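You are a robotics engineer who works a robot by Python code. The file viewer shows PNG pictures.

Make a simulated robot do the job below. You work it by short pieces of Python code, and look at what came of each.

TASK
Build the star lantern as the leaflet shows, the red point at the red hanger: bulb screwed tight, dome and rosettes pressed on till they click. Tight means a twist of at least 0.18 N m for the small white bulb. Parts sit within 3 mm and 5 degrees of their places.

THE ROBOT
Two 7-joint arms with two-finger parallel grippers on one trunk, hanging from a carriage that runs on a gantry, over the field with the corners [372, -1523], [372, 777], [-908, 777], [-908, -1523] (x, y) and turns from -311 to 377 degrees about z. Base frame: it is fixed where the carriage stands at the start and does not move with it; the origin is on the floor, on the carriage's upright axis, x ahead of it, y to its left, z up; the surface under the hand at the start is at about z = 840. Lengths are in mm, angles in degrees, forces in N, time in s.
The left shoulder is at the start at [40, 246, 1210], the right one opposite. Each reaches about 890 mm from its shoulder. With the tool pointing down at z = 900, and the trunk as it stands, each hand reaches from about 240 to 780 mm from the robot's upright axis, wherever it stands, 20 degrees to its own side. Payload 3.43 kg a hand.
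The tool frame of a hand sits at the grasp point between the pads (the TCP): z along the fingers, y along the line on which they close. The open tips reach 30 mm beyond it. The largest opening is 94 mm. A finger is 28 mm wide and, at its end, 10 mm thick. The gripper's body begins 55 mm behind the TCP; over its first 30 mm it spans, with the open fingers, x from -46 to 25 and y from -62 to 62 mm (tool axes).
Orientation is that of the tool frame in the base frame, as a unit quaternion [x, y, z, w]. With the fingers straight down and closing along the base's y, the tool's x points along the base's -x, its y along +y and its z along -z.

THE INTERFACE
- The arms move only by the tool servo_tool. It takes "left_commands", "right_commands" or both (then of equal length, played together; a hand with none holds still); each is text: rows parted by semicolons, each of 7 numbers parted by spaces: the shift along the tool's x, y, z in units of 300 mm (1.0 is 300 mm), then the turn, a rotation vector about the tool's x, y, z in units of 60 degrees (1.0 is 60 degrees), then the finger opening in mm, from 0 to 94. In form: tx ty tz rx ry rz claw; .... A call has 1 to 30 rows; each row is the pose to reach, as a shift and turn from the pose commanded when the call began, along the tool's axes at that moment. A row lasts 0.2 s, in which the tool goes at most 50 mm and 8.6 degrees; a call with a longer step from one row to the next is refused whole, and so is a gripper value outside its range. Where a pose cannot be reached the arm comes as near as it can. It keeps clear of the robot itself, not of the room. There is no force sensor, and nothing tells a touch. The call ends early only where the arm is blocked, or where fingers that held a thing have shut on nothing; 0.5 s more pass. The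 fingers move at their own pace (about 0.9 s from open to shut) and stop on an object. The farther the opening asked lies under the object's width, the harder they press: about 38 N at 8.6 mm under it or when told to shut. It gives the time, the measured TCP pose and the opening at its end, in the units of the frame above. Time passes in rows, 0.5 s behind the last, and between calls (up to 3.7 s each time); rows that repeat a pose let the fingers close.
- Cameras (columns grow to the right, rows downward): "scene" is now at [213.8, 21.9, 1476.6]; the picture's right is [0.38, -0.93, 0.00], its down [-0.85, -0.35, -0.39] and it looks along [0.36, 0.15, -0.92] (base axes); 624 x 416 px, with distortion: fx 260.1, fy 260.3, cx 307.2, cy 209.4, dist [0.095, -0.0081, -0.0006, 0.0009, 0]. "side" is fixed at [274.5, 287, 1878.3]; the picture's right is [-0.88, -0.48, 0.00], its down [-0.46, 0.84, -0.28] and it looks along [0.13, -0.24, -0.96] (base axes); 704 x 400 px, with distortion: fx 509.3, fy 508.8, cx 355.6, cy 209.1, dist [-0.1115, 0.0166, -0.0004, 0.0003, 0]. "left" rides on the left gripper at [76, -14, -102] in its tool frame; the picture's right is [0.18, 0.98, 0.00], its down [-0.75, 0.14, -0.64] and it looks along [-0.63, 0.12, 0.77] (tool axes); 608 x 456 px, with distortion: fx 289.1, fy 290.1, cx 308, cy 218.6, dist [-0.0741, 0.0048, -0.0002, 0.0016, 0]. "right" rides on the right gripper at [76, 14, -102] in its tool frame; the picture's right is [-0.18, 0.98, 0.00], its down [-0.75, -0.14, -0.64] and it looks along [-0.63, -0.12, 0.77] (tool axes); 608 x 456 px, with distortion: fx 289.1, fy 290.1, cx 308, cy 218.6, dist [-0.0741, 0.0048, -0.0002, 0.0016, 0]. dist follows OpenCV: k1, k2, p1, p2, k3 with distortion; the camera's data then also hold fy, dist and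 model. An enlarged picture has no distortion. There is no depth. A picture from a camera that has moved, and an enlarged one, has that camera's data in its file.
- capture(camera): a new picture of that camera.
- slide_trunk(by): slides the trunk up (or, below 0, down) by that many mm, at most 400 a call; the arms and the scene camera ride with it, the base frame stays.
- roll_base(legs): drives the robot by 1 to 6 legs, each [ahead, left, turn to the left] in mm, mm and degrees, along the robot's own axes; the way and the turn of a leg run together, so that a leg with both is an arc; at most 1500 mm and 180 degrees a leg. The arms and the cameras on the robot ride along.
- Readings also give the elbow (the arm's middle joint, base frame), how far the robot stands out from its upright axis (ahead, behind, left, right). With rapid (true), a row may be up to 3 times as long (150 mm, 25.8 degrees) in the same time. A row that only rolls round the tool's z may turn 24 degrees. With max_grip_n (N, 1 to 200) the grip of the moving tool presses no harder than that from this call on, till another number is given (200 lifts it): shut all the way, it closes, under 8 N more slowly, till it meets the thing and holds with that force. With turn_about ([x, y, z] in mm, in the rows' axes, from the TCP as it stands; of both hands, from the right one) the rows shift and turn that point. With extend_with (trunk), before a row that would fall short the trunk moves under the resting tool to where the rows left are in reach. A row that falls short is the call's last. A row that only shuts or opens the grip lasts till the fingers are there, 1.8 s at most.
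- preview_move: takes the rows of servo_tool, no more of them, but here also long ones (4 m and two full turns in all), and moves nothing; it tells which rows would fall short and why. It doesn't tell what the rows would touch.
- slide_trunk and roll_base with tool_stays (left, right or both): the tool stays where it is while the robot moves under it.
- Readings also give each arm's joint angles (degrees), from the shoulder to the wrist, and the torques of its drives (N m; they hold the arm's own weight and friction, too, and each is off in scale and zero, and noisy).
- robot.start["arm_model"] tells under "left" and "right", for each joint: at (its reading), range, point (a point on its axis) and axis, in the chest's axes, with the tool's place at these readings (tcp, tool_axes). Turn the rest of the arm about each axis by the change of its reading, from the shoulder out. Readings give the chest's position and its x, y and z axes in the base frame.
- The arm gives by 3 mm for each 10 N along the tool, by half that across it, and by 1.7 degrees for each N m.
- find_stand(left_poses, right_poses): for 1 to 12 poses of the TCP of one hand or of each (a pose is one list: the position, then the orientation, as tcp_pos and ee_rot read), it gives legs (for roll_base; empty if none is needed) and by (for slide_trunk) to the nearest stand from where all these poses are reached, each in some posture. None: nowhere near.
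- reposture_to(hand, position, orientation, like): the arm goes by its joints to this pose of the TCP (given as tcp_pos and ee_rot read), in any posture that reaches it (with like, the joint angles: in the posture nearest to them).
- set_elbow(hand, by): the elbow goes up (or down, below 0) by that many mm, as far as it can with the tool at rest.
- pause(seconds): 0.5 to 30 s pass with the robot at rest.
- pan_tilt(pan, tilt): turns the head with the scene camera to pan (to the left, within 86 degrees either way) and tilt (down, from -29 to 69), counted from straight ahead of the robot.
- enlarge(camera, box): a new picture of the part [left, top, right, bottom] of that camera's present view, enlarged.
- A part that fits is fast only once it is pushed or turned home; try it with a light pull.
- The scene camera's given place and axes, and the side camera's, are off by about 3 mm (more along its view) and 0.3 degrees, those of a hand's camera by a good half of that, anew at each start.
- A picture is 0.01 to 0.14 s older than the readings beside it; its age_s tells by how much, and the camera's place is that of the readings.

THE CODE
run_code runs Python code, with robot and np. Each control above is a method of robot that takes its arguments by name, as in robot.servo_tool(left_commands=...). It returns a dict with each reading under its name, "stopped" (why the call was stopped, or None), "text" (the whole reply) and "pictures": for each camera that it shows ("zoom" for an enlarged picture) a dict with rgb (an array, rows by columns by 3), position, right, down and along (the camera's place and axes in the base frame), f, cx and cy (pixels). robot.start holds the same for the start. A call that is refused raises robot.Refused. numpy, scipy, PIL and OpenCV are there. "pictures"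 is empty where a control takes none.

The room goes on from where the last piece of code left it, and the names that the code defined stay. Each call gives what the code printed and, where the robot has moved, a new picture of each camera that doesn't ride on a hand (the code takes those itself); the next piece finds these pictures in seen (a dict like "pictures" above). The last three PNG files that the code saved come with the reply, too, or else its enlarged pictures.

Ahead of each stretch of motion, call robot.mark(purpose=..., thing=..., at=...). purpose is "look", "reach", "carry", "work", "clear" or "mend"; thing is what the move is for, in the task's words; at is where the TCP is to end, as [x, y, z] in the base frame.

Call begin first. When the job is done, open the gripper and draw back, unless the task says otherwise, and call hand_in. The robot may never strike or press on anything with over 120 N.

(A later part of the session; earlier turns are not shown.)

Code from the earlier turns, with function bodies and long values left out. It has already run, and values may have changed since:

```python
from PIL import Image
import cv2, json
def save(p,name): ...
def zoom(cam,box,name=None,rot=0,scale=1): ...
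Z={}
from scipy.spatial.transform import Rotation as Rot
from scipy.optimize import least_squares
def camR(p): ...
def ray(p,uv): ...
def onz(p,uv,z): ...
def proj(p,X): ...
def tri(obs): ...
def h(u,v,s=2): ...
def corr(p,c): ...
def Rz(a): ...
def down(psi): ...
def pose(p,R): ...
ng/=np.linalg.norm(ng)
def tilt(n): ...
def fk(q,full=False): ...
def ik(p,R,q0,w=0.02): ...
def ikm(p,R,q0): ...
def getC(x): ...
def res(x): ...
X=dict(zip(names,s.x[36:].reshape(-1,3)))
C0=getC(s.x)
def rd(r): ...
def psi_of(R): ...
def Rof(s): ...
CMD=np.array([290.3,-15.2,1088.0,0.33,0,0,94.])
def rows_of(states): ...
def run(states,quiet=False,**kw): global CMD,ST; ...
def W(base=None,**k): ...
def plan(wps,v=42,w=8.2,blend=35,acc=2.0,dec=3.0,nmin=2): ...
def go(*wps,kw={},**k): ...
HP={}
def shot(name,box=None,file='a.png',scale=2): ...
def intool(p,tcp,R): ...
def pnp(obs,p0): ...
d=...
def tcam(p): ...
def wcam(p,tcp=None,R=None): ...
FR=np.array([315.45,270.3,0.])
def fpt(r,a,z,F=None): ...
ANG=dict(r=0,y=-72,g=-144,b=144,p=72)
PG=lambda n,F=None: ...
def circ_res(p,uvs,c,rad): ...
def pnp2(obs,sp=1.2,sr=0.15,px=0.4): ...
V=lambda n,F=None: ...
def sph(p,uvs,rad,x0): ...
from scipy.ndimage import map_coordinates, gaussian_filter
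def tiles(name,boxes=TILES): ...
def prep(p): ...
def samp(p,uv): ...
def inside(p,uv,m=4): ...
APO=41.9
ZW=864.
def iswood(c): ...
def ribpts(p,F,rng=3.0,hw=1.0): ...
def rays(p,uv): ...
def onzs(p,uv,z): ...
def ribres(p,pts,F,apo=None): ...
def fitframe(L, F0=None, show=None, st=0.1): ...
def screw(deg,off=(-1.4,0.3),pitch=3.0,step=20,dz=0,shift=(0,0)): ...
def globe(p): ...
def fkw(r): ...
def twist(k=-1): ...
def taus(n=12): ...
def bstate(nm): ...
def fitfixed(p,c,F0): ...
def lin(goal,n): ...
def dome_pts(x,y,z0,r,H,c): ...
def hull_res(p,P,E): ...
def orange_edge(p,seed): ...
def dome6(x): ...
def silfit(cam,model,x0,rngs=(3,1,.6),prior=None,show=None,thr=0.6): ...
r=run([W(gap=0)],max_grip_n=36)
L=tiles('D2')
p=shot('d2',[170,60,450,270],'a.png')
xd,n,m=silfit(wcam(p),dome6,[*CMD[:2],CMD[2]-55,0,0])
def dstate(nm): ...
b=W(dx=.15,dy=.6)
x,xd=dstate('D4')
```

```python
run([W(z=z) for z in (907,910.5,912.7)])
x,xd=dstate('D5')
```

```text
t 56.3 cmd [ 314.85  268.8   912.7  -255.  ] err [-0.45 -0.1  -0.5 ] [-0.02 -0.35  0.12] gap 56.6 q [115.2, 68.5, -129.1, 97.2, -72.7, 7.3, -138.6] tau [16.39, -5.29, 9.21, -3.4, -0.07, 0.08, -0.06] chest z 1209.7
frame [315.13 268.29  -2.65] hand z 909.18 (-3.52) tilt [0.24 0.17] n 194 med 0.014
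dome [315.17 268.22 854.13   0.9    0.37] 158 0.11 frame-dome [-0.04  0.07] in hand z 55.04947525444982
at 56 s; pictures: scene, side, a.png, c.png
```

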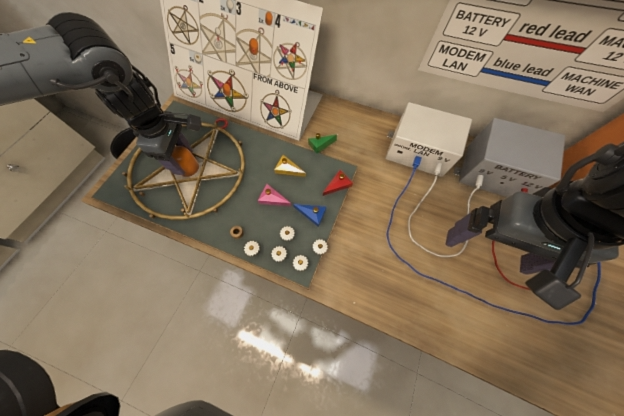

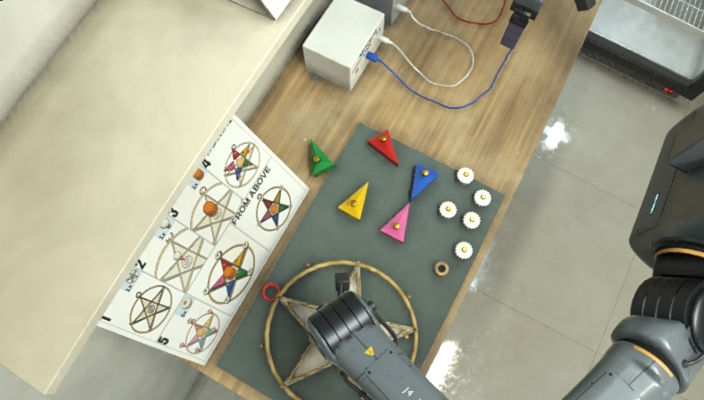

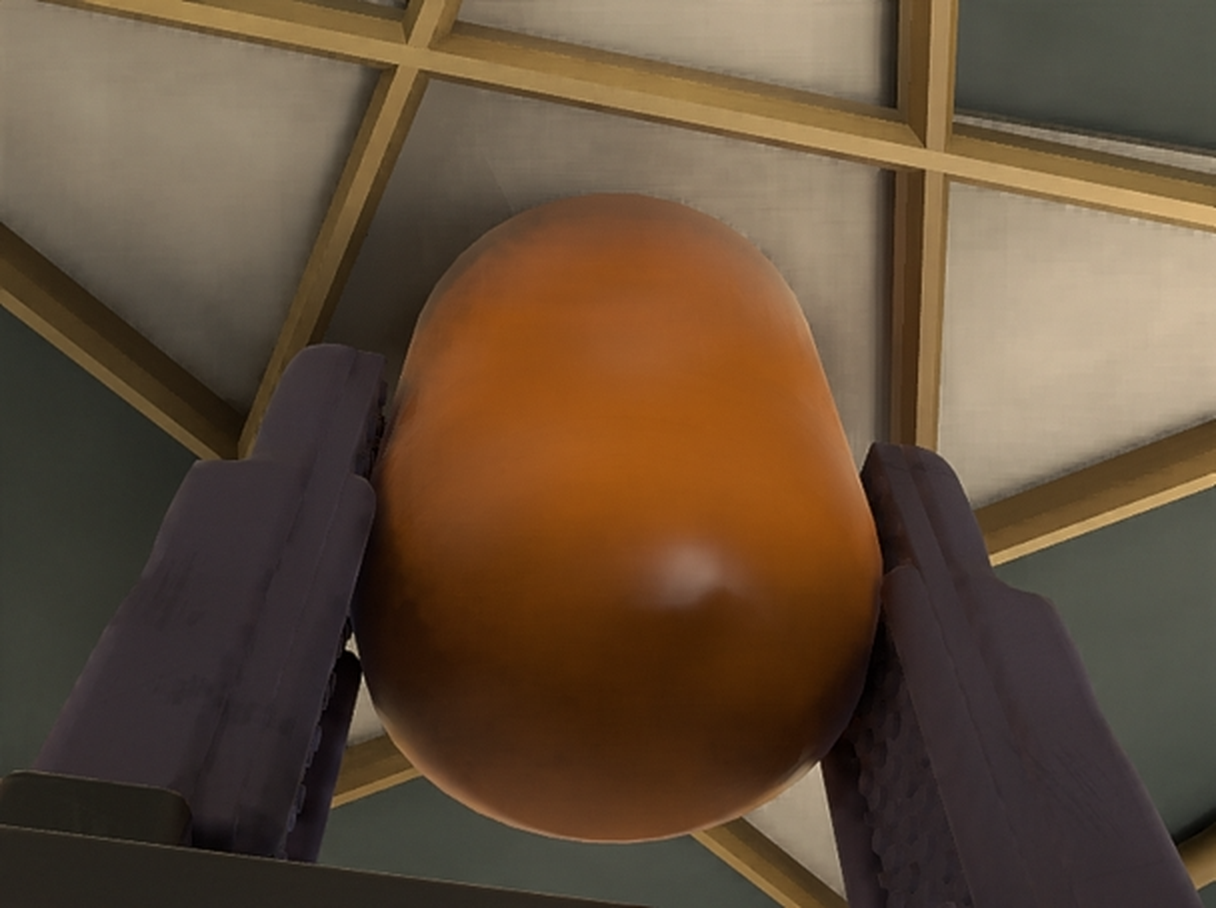

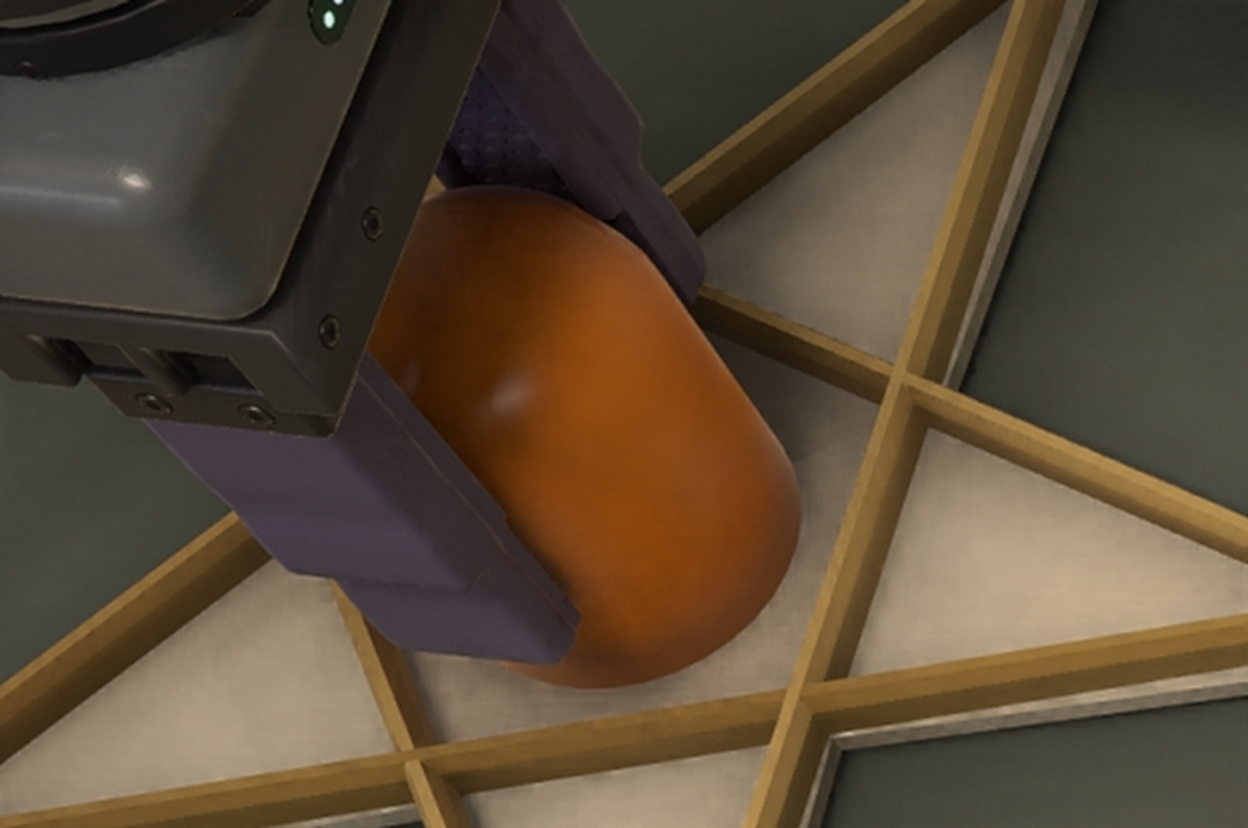

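```python
PD=np.array([18.9,20.,32.]); KT=41.
def pverts(pd):
    r,hs,ha=pd; b=np.array([[r/np.sin(np.radians(18)),0],[-r,r/np.tan(np.radians(36))],[-r,-r/np.tan(np.radians(36))]])
    return np.vstack([np.c_[b,np.zeros(3)],np.c_[b,np.full(3,hs)],[0,0,ha]])
def pR(x): return Rot.from_rotvec(np.radians([x[4],x[5],0])).as_matrix()@Rz(x[3])
def pw(x,pd=None): return pverts(PD if pd is None else pd)@pR(x).T+x[:3]
HUE=dict(p=(155,179),b=(100,120),g=(50,85),y=(14,30),r=(172,188))
def iscol(C,col):
    hsv=cv2.cvtColor(np.clip(C,0,255).astype(np.uint8),cv2.COLOR_RGB2HSV).astype(int); a,b=HUE[col]; H=hsv[...,0]
    return (((H>=a)&(H<=b))|(H+180<=b))&(hsv[...,1]>dict(p=70,b=90,g=100,y=185,r=130)[col])&(hsv[...,2]>25)
def pedges(cam,x,col,rng,pd=None):
    Vv=pw(x,pd); o=np.array(cam['position']); E=[]; vis=[]
    for i in range(3):
        j=(i+1)%3; n=np.cross(Vv[j]-Vv[i],Vv[i+3]-Vv[i]); n/=np.linalg.norm(n); d=o-Vv[i]; c=n@d/np.linalg.norm(d); vis.append(c)
        if abs(c)>.04 : E.append((i+3,j+3))
        if c>.08: E.append((i,j))
        E.append((i+3,6))
    for i in range(3):
        if vis[i]>.08 or vis[i-1]>.08: E.append((i,i+3))
    out=[]
    for a,b in E:
        Ln=np.linalg.norm(Vv[b]-Vv[a]); f=np.arange(3,Ln-(12 if b==6 else 3),1.5)/Ln; P=Vv[a]+f[:,None]*(Vv[b]-Vv[a]); Q=proj(cam,P)
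        T=Q[-1]-Q[0]
        if np.linalg.norm(T)<6: continue
        T/=np.linalg.norm(T); N=np.array([T[1],-T[0]]); sc=cam['f']/((P.mean(0)-o)@np.array(cam['along'])); t=np.arange(-rng*sc-3,rng*sc+3,.25)
        U=Q[:,None]+N*t[None,:,None]; C=samp(cam,U); g=np.linalg.norm(gaussian_filter(np.gradient(C,axis=1),(0,2,0)),axis=2); m=iscol(C,col)
        okc=(m[:,:-20]&m[:,20:]) if b==6 else (m[:,:-20]|m[:,20:]); g2=g[:,10:-10]*okc*(g[:,10:-10]>=g[:,9:-11])*(g[:,10:-10]>=g[:,11:-9])
        g2=np.sqrt(g2)*np.exp(-.5*(t[10:-10]/(rng*sc))**2)
        for k in range(len(Q)):
            j=g2[k].argmax()
            if g2[k,j]>.5 and inside(cam,U[k]).all(): out.append((a,b,*U[k,j+10],sc))
    return np.array(out).reshape(-1,5)
def pres(cam,x,E,pd=None):
    if not len(E): return np.zeros(0)
    Q=proj(cam,pw(x,pd)); A=Q[E[:,0].astype(int)];B=Q[E[:,1].astype(int)]; T=B-A; T/=np.linalg.norm(T,axis=1)[:,None]; D=E[:,2:4]-A
    return (D[:,0]*T[:,1]-D[:,1]*T[:,0])/E[:,4]
def fitpiece(cams,x0,col,rngs=(3,1.5,.7),prior=None,show=None,shape=False):
    [prep(c) for c in cams]; x=np.r_[x0,PD] if shape else np.array(x0,float); pd=lambda x:(x[6:] if shape else None)
    for rng in rngs:
        Es=[pedges(c,x,col,rng,pd(x)) for c in cams]; x00=x.copy()
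        s=least_squares(lambda d:np.r_[np.concatenate([pres(c,x00+d,E,pd(x00+d)) for c,E in zip(cams,Es)])/(.1*max(1,rng*1.5)),np.repeat(prior(x00+d),9)/3 if prior else []],np.zeros(len(x)),loss='cauchy'); x=x00+s.x
    e=np.concatenate([pres(c,x,E,pd(x)) for c,E in zip(cams,Es)]); print('piece',col,x,'n',len(e),'med',np.median(np.abs(e)).round(3),'inl',(np.abs(e)<.25).sum())
    if show:
        c=cams[0]; im=cv2.resize(c['rgb'],None,fx=2,fy=2,interpolation=cv2.INTER_CUBIC)
        for q in proj(c,pw(x,pd(x))): cv2.circle(im,tuple(int(round(2*v+.5)) for v in q),4,(255,255,255),1)
        for q,r_ in zip(Es[0],pres(c,x,Es[0],pd(x))): cv2.circle(im,(int(round(2*q[2]+.5)),int(round(2*q[3]+.5))),1,(0,255,255) if abs(r_)<.25 else (255,0,0),-1)
        Image.fromarray(im).save(show)
    return x
cz=lambda k:(prep(Z[k]) is None) or corr(Z[k],C0[k[0]])
fitpiece([cz(k) for k in ('r1','l1','m1','s2')],[419,26.6,851.3,-91.5,0,0],'y',shape=True,show='a.png')
fitpiece([cz(k) for k in ('m1','t1','d1','s2')],[320.4,26.7,851.2,-90,0,0],'p',shape=True)
PB=fitpiece([cz(k) for k in ('m1','t3','d2','s2')],[320.5,-103.5,851,90,0,0],'b',shape=True)[:6]
PRD=fitpiece([cz(k) for k in ('r1','t3','d2','s2')],[433.5,-130.4,851,150,0,0],'r',shape=True)[:6]
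T=cz('t13'); print('knob d',d(T,(898,117),(1002,117),890), 'knob top',tri([(T,h(950,111)),(cz('d1'),h(319,279)),(cz('m1'),h(698,540))]))
print('knob foot z',least_squares(lambda z:circ_res(T,[(962,192)],np.r_[320.4,26.7,z],6.7),[880]).x)
Z['d6']=zoom('side',[330,155,445,245]); Z['t16']=zoom('scene',[250,145,335,230])
PP=fitpiece([cz('t16'),cz('d6')],[321,26.7,851.2,-91,0,0],'p',prior=lambda x:np.r_[(x[2]-851.2)/.2,x[4:6]/.2],show='b.png')
```

```text
piece y [419.69  26.83 851.   -92.     0.29   0.01  19.13  20.01  30.94] n 748 med 0.087 inl 653
piece p [320.58  26.79 850.85 -90.03   0.06  -0.33  19.13  19.97  31.12] n 954 med 0.061 inl 883
piece b [ 320.32 -103.59  851.14   89.81   -0.66    0.23   19.11   19.78   31.19] n 984 med 0.082 inl 896
piece r [ 433.51 -130.47  851.19  150.14    0.01    0.31   19.17   19.55   30.46] n 946 med 0.078 inl 822
Traceback (most recent call last):
  File "code42", line 55, in <module>
    T=cz('t13'); print('knob d',d(T,(898,117),(1002,117),890), 'knob top',tri([(T,h(950,111)),(cz('d1'),h(319,279)),(cz('m1'),h(698,540))]))
                                ~^^^^^^^^^^^^^^^^^^^^^^^^^^^^
TypeError: 'numpy.ndarray' object is not callable
at 56 s; pictures: a.png
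```

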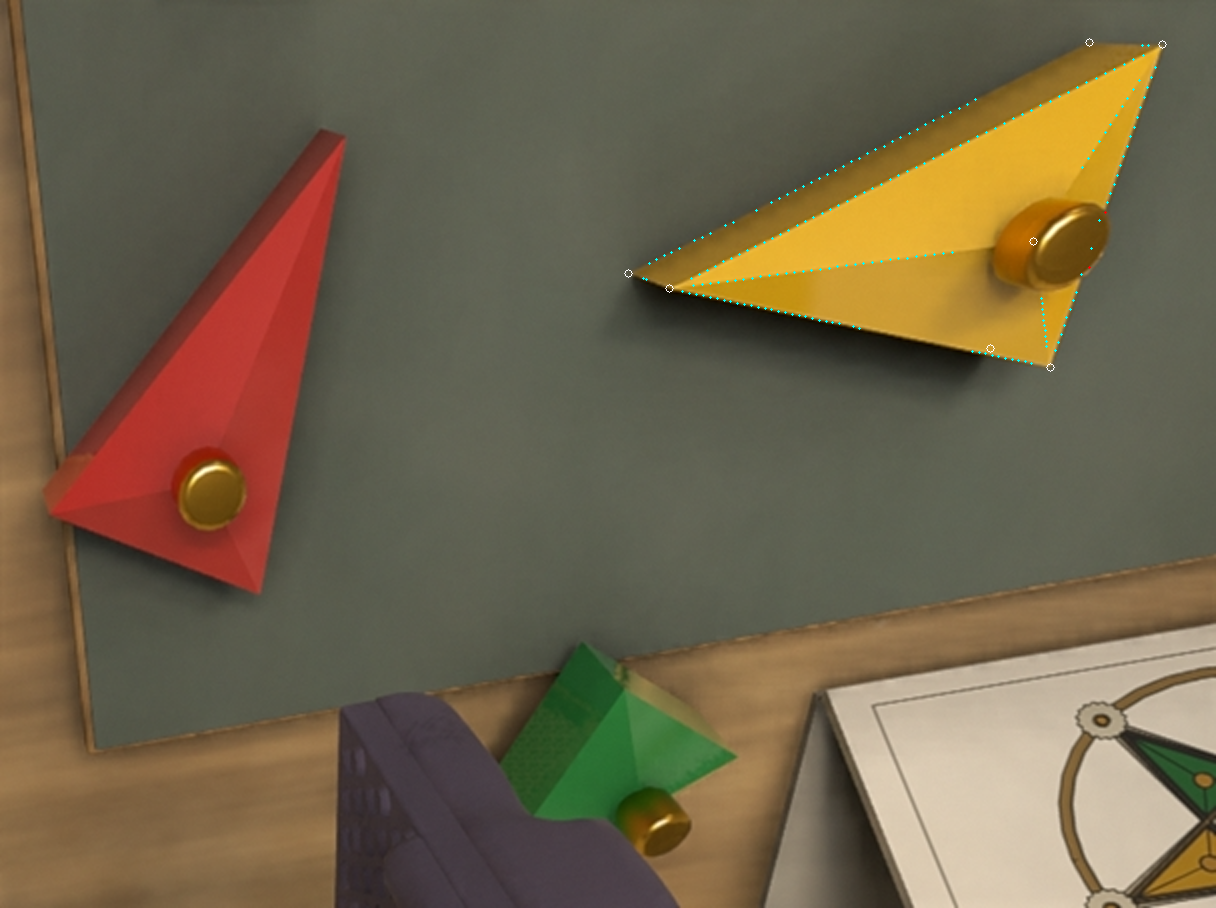

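```python
PD=np.array([19.07,20.,31.])
dist2=lambda P,a,b,z:np.linalg.norm(onz(P,h(*a),z)-onz(P,h(*b),z)).round(1)
T=cz('t13'); print('knob d',dist2(T,(898,117),(1002,117),890), 'knob top',tri([(T,h(950,111)),(cz('d1'),h(319,279)),(cz('m1'),h(698,540))]))
print('knob foot z',least_squares(lambda z:circ_res(T,[(962,192)],np.r_[320.4,26.7,z],6.7),[880]).x)
Z['d6']=zoom('side',[330,155,445,245]); Z['t16']=zoom('scene',[250,145,335,230])
flat=lambda x:np.r_[(x[2]-851)/.2,x[4:6]/.2]
PP=fitpiece([cz('t16'),cz('d6')],[321,26.7,851,-91,0,0],'p',prior=flat)
PY=fitpiece([cz('t16'),cz('d6')],[419.7,26.8,851,-92,0,0],'y',prior=flat)
PB=fitpiece([cz('t16'),cz('d6')],PB,'b',prior=flat)
rv=np.degrees(Rot.from_matrix(tilt(ng)).as_rotvec())
PGR=fitpiece([cz(k) for k in ('l1','r1','s2','d2','t3')],[*(X['g_knob']-41*ng),-41,rv[0],rv[1]],'g',show='a.png')
```

```text
knob d 14.3 knob top (array([320.48,  26.56, 892.24]), [0.37, 0.11, 0.29])
knob foot z [881.45]
piece p [320.36  26.84 850.83 -90.01   0.15  -0.05] n 502 med 0.046 inl 501
piece y [419.46  26.81 850.69 -92.03   0.12  -0.15] n 381 med 0.095 inl 325
piece b [ 320.33 -103.59  850.71   89.89   -0.48    0.08] n 521 med 0.07 inl 506
piece g [524.92 -29.75 846.71 -40.06  -9.87  15.14] n 725 med 0.129 inl 569
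at 56 s; pictures: a.png
```

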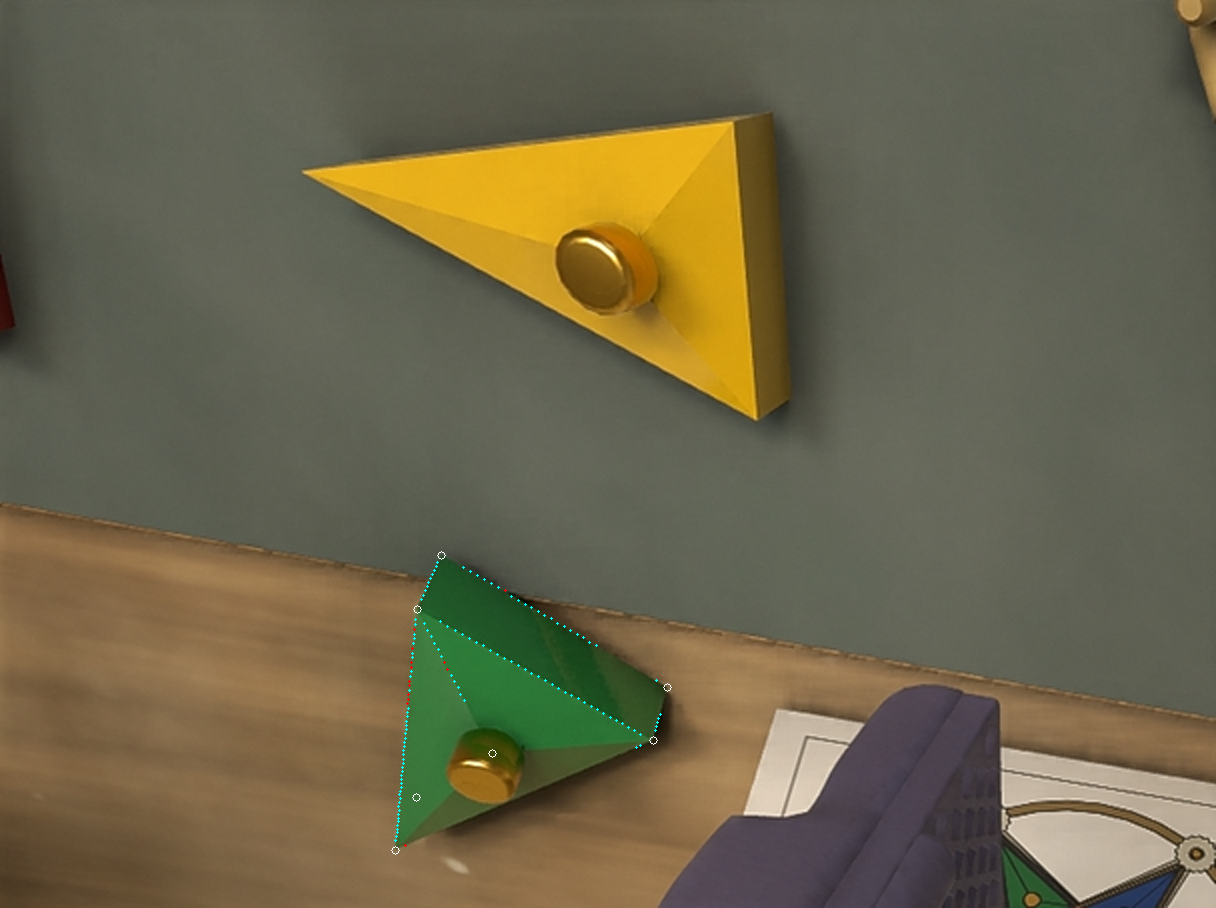

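```python
robot.mark(purpose='clear',thing='dome',at=[314.9,268.8,985])
run([W(z=910.5),W(z=909.2),W(z=909.2,gap=80)],quiet=True)
def setgap(S,g0,g1,k):
    for i,s in enumerate(S): s[6]=g0 if i<k else g1
    return S
robot.mark(purpose='reach',thing='pink point',at=[320.4,26.8,911])
st=plan([W(z=990),W(p=[319.5,60,980],psi=-268,tx=0,ty=0),W(p=[320.4,26.8,929],psi=-270,tx=0,ty=0)],v=40,blend=24,dec=3.5)
run(setgap(st,80,34,5))
BOXP=[150,0,470,240]
def pmeasure(col,x0,nm,prior=None,box=BOXP):
    p=shot(nm,box,None); prep(p)
    return fitpiece([wcam(p)],x0,col,rngs=(4,2,1,.6),prior=prior,show='a.png')
xp=pmeasure('p',PP,'p0',prior=lambda x:np.r_[(x[2]-851.5)/1.,x[4:6]/.25])
Z['tF']=zoom('scene',[118,115,245,225]); print(fitfixed(Z['tF'],C0['t'],[315,269.5,-2.7]))
```

```text
t 60.3 cmd [ 320.4   26.8  929.  -270. ] err [ 2.   0.7 -0.6] [-0.16  0.16 -0.  ] gap 34.5 q [111.7, 41.5, -122.2, 111.4, -68.0, 8.9, -113.2] tau [18.79, -0.21, 7.52, -3.75, 0.0, -0.3, -0.02] chest z 1209.9
piece p [320.79  25.42 851.68 -90.02  -0.01   0.06] n 186 med 0.024 inl 181
(array([314.91, 269.88,  -2.7 ]), 193, np.float64(0.13))
at 60 s; pictures: scene, side, a.png
```

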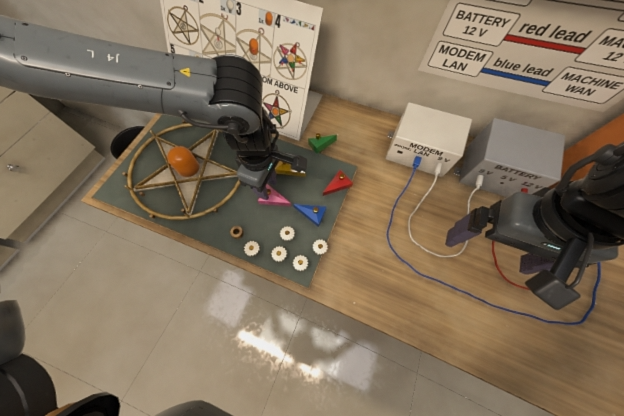

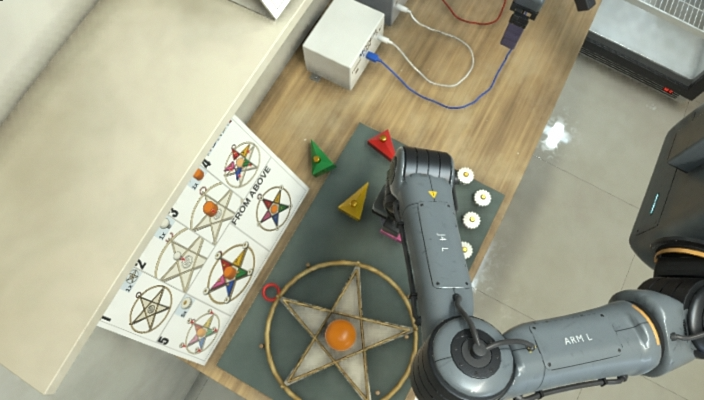

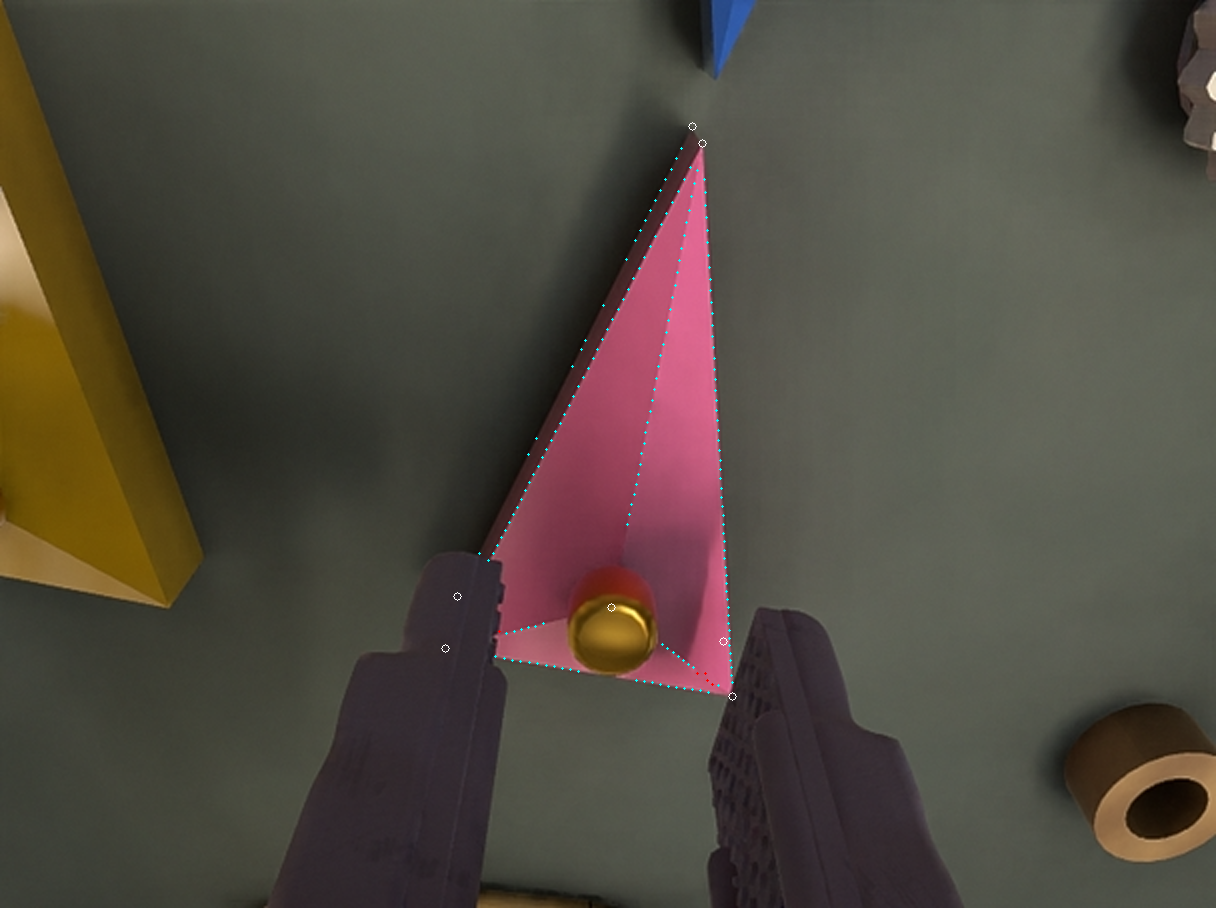

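```python
FC=np.array([315.3,268.8,-2.7])
def pick(xp,dz=59.5,N=25,psi=None):
    g=W(p=[xp[0],xp[1],xp[2]+dz]); 
    if psi is not None: g[3]=psi
    S=plan([g],v=9,acc=1,dec=2); r=run(S+[W(g,gap=0)],max_grip_n=N); return r
def inhand(x,cm):  # piece pose in the tool frame
    R=Rof(cm); return R.T@(x[:3]-cm[:3]),R.T@pR(x)
def toworld(t,Rp,p,R):
    M=R@Rp; Tl=tilt(M[:,2]); rv=np.degrees(Rot.from_matrix(Tl).as_rotvec()); Y=Tl.T@M
    return np.r_[p+R@t,np.degrees(np.arctan2(Y[1,0],Y[0,0])),rv[:2]]
def handfor(goal,t,Rp,psi_near):
    R=pR(goal)@Rp.T; p=goal[:3]-R@t; Tl=tilt(-R[:,2]); rv=np.degrees(Rot.from_matrix(Tl).as_rotvec()); ps=psi_of(Tl.T@R); ps+=360*round((psi_near-ps)/360)
    return np.r_[p,ps,rv[:2],CMD[6]]
def pocket(col,F,z): return np.r_[fpt(64.02,ANG[col],z,F),ANG[col]+F[2],0,0]
r=pick(xp); assert 10<r['left_finger_gap']<15
xp=pmeasure('p',xp,'p1'); IH=inhand(xp,CMD); print(IH[0])
```

```text
t 62.8 cmd [ 320.79   25.42  911.18 -270.  ] err [ 0.51  0.58 -1.08] [ 0.  0. -0.] gap 12.5 q [109.5, 40.9, -122.7, 110.7, -66.6, 7.0, -113.4] tau [19.01, -0.74, 7.33, -3.46, -0.12, -0.26, 0.02] chest z 1209.9
piece p [318.76  26.93 833.15 -89.85  -1.41   0.05] n 193 med 0.031 inl 182
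[-1.51  2.03 78.03]
at 63 s; pictures: scene, side, a.png
```

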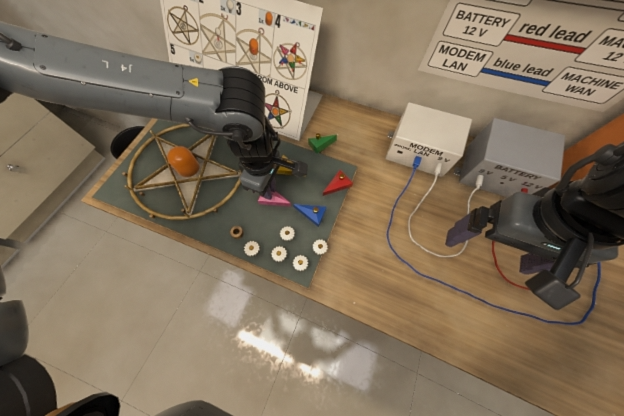

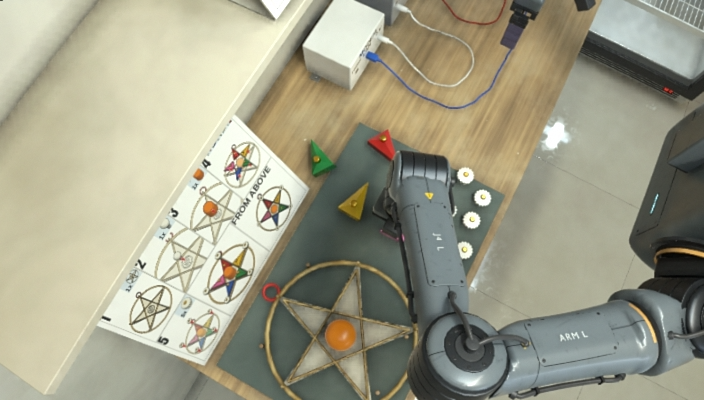

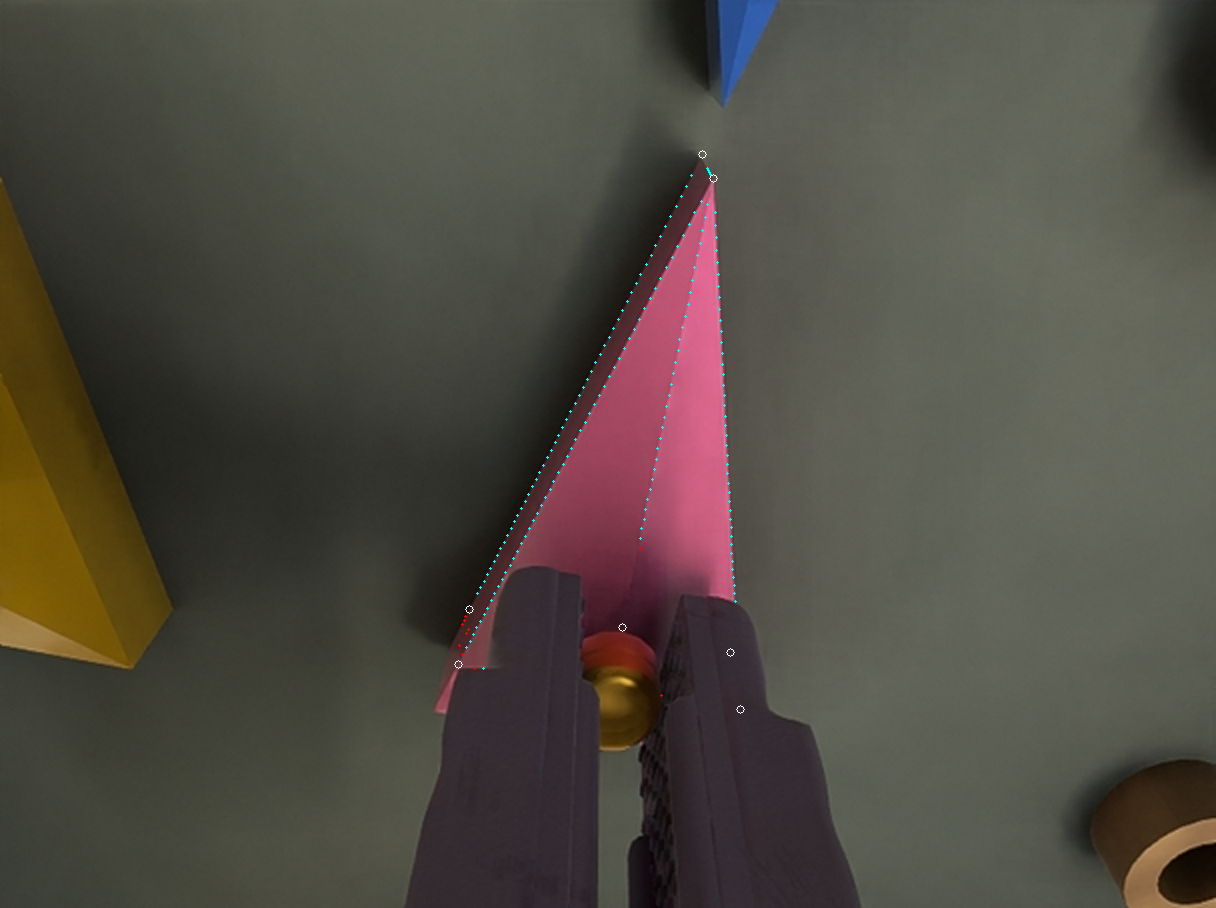

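```python
def heldprior(cm,z0,sz=.4):
    def f(x):
        t,Rp=inhand(x,cm); k=t+Rp@[0,0,36.]; return np.r_[k[1]/.3,(k[2]-z0)/sz]*2
    return f
p=HP['p1']; xp=fitpiece([wcam(p)],[*CMD[:2],CMD[2]-59.5,-90,0,0],'p',rngs=(2,1,.6),prior=heldprior(CMD,23.5),show='a.png'); IH=inhand(xp,CMD); print(IH[0])
assert abs(xp[4])<3 and abs(xp[5])<3
g=handfor(pocket('p',FC,871),*IH,-111); print(g)
robot.mark(purpose='carry',thing='pink point',at=[float(g[0]),float(g[1]),914])
st=plan([W(z=965),W(p=[322,70,1008],psi=-245),W(g,dx=2,dy=6,z=1008,dpsi=-10),W(g,dz=25),g],v=36,blend=20,dec=3.5)
print(len(st),robot.preview_move(left_commands=rows_of(st))['text']); run(st)
def pstate(col,nm,z0=23.5):
    global IH,FC
    L=tiles(nm); x,_=fitframe(L,F0=FC,st=5); FC=x[:3].copy()
    p=shot(nm+'z',BOXP,None); prep(p)
    xp=fitpiece([wcam(p)],toworld(*IH,CMD[:3],Rof(CMD)),col,rngs=(2,1,.6),prior=heldprior(CMD,z0),show='a.png'); IH=inhand(xp,CMD)
    xw=toworld(*IH,CMD[:3]+[0,0,x[3]],Rot.from_rotvec(np.radians([x[4],x[5],0])).as_matrix()@Rof(CMD))
    e=pocket(col,FC,854.6)-xw; print('in hand',IH[0],'to go',e); return e,x
e,x=pstate('p','P2')
Z['tt']=zoom('scene',[135,110,215,185],'c.png',scale=2)
```

```text
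piece p [320.66  25.49 851.58 -89.99  -0.13   0.49] n 182 med 0.024 inl 179
[-0.07  0.12 59.6 ]
[ 338.36  328.74  930.6  -110.71    0.05    0.5     0.  ]
25 every row is in reach
t 68.2 cmd [ 338.36  328.74  930.6  -110.71] err [-0.76  0.46 -0.6 ] [ 0.32  0.17 -0.23] gap 12.5 q [116.1, 65.3, -130.7, 83.2, -75.3, 12.3, -5.6] tau [16.57, -5.85, 8.03, -3.49, -0.09, -0.28, -0.07] chest z 1208.8
frame [319.57 271.88  -2.54] hand z 926.86 (-3.74) tilt [ 0.41 -0.36] n 143 med 0.06
piece p [333.25 326.51 877.3   62.97 -29.19  17.88] n 66 med 0.012 inl 65
in hand [-3.77 -3.54 53.34] to go [  8.44   4.94 -18.92   6.52  28.77 -17.53]
at 68 s; pictures: scene, side, a.png, c.png
```

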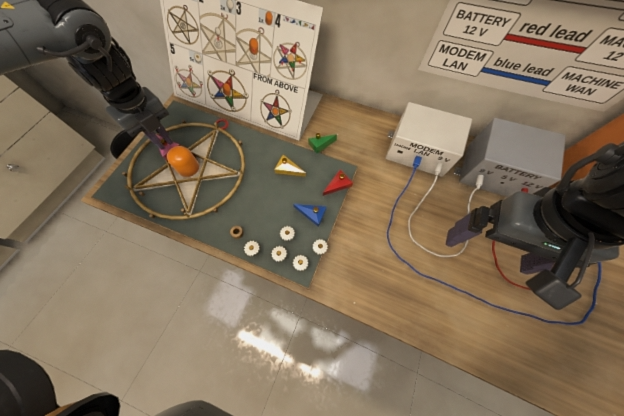

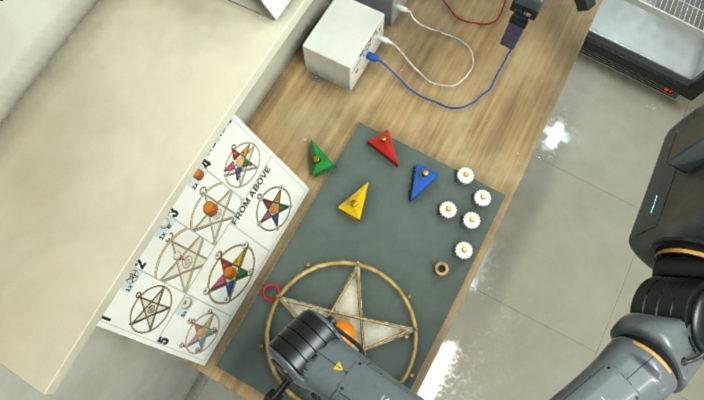

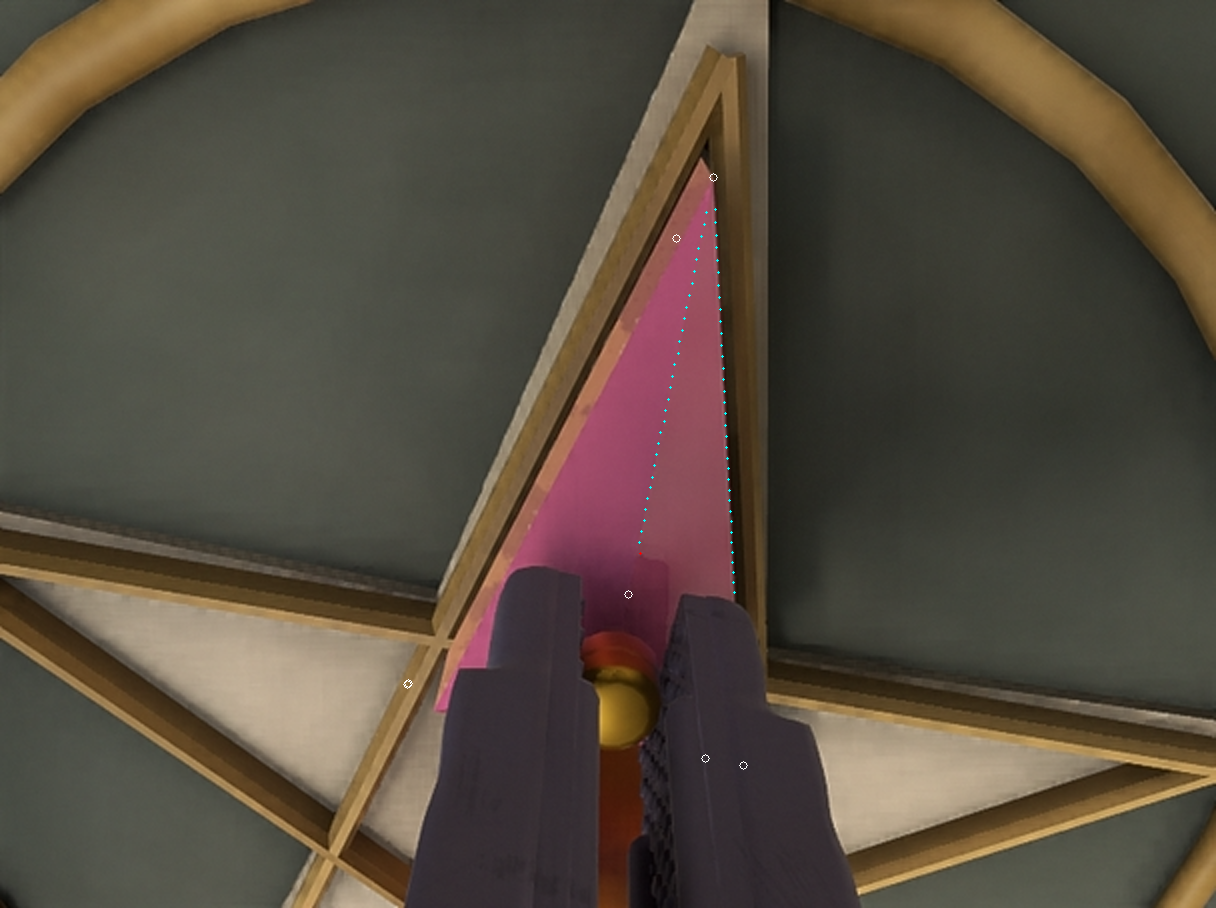

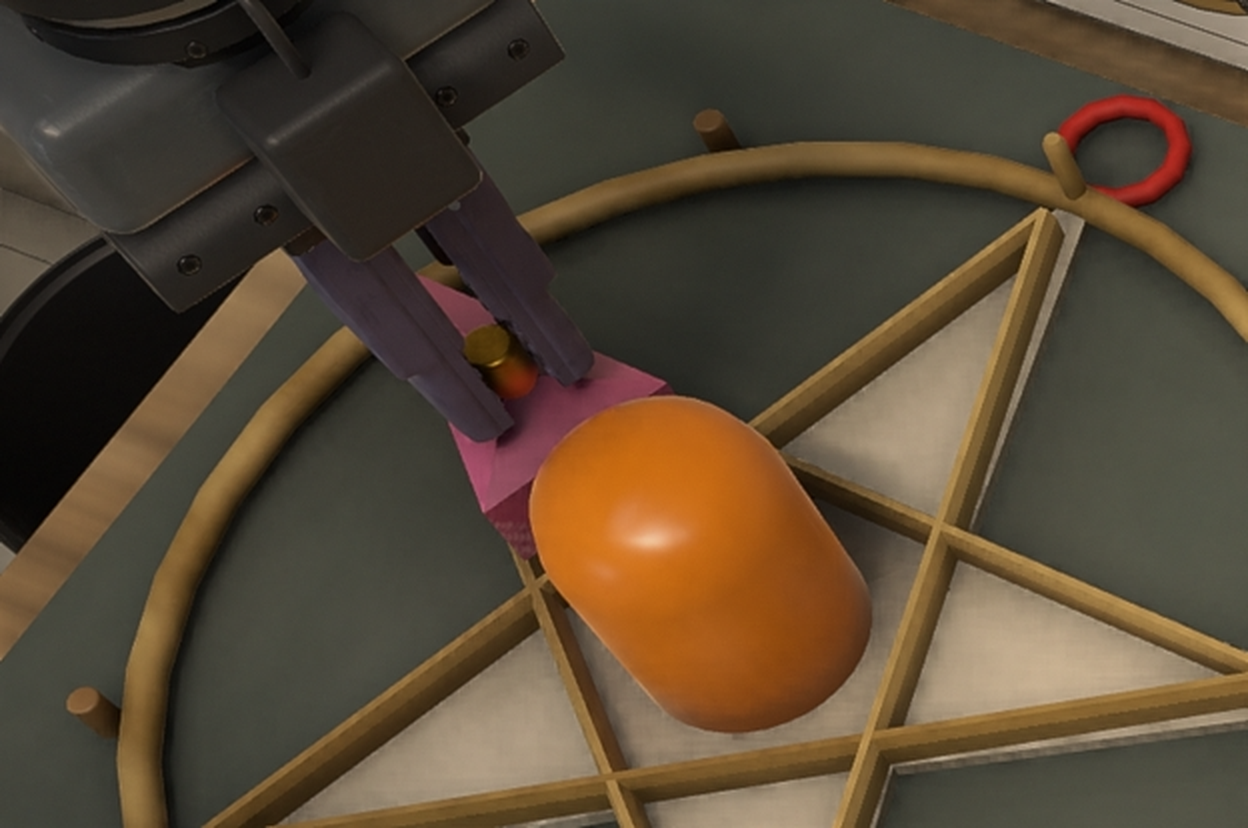

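```python
cm=HP['p1']['cmd']; xp=fitpiece([wcam(HP['p1'])],[*cm[:2],cm[2]-59.5,-90,0,0],'p',rngs=(2,1,.6),prior=heldprior(cm,23.5)); IH=inhand(xp,cm)
def fitframe(L,F0=None,show=None,st=0.3,sz=1.0,dz0=None):
    F0=FR if F0 is None else F0; cm=L[0]['cmd']; [prep(p) for p in L]
    def cam(p,x): return wcam(p,cm[:3]+[0,0,x[3]],Rot.from_rotvec(np.radians([x[4],x[5],0])).as_matrix()@Rof(cm))
    e0=np.degrees(Rot.from_matrix(L[0]['R']@Rof(cm).T).as_rotvec()); dz0=L[0]['tcp'][2]-cm[2]-.3 if dz0 is None else dz0
    x=np.r_[F0,dz0,e0[:2]]
    for rng,k in ((3.5,20),(2,10),(1,2),(.6,1)):
        PT=[ribpts(cam(p,x),x[:3],rng) for p in L]; x0=x.copy()
        f=lambda x:np.r_[np.concatenate([ribres(cam(p,x),pt,x[:3]) for p,pt in zip(L,PT)])/(.1*max(1,rng*1.5)),np.repeat(np.r_[(x[3]-dz0)/sz,(x[4:6]-e0[:2])/st]*k/10,100)]
        s=least_squares(lambda d:f(x0+d),np.zeros(6),loss='cauchy'); x=x0+s.x
    e=s.fun[:-300]*.1; allp=np.vstack(PT)
    print('frame',x[:3],'hand z %.2f (%.2f)'%(cm[2]+x[3],x[3]),'tilt',x[4:],'n',len(e),'med',np.median(np.abs(e)).round(3),'inl/rib',[int(((allp[:,0]==k)&(np.abs(e)<.1)).sum()) for k in range(5)])
    cams=[cam(p,x) for p in L]
    if show:
        ims=[]
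        for p,pt in zip(cams,PT):
            im=p['rgb'].copy()
            for q,r_ in zip(pt,ribres(p,pt,x[:3])): cv2.circle(im,(int(round(q[1])),int(round(q[2]))),2,(0,0,255) if abs(r_)<.15 else (255,0,0),-1)
            ims.append(im)
        Image.fromarray(np.vstack([np.hstack(ims[:3]),np.hstack(ims[3:6])])).save(show)
    return x,cams
FC=np.array([315.3,268.8,-2.7]); x,_=fitframe(HP['P2'],F0=FC,show='a.png')
def togo(col,x):
    xw=toworld(*IH,CMD[:3]+[0,0,x[3]],Rot.from_rotvec(np.radians([x[4],x[5],0])).as_matrix()@Rof(CMD))
    e=pocket(col,x[:3],854.6)-xw; e[3]=(e[3]+180)%360-180; print('to go',e); return e
e=togo('p',x)
```

```text
piece p [320.66  25.49 851.58 -89.99  -0.13   0.49] n 182 med 0.024 inl 179
frame [317.17 268.9   -2.49] hand z 929.51 (-1.09) tilt [0.25 0.17] n 131 med 0.035 inl/rib [0, 14, 50, 23, 18]
to go [  1.83  -0.08 -15.31   0.21  -0.25  -0.17]
at 68 s; pictures: a.png
```

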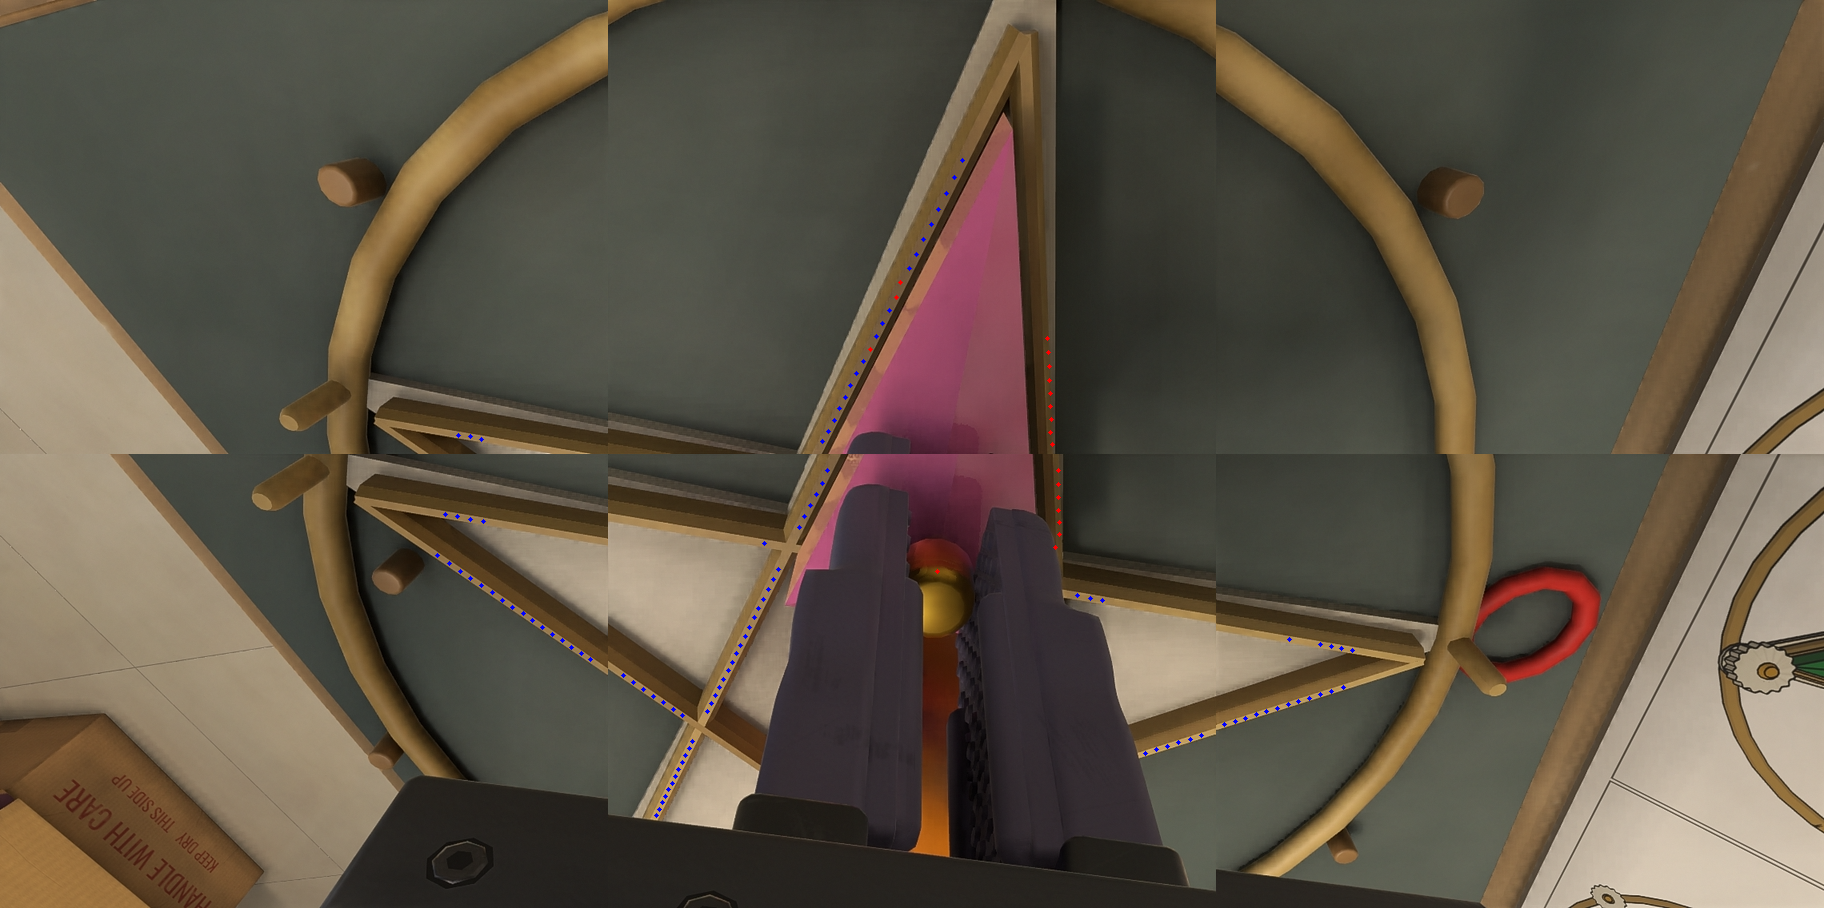

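```python
def wc(p,x): return wcam(p,p['cmd'][:3]+[0,0,x[3]],Rot.from_rotvec(np.radians([x[4],x[5],0])).as_matrix()@Rof(p['cmd']))
def overlay(p,x,file='a.png',piece=True,extra=None,gain=1.4):
    c=wc(p,x); im=cv2.resize(np.clip(p['rgb']*gain,0,255).astype(np.uint8),None,fx=2,fy=2,interpolation=cv2.INTER_CUBIC); pt=lambda q:tuple(int(round((2*v+.5)*8)) for v in q)
    for k in range(5):
        a=np.radians(72*k+x[2]); n=np.array([np.cos(a),np.sin(a),0]); dd=np.array([-n[1],n[0],0]); P=np.array([x[0],x[1],ZW])+APO*n+np.arange(-129,130,3.)[:,None]*dd
        P=P[(P-c['position'])@c['along']>30]
        for q in proj(c,P): cv2.circle(im,pt(q),8,(0,0,255),-1,cv2.LINE_AA,3)
    for n in ANG:
        P=PG(n,x[:3])
        if (P-c['position'])@c['along']>30: cv2.circle(im,pt(proj(c,P)[0]),12,(255,0,0),-1,cv2.LINE_AA,3)
    if piece:
        for q in proj(tcam(p),pverts(PD)@IH[1].T+IH[0]): cv2.circle(im,pt(q),32,(255,255,255),1,cv2.LINE_AA,3)
    if extra is not None:
        for q in proj(c,extra): cv2.circle(im,pt(q),8,(0,255,0),-1,cv2.LINE_AA,3)
    Image.fromarray(im).save(file)
overlay(HP['P2z'],x)
```

```text
at 68 s; pictures: a.png
```

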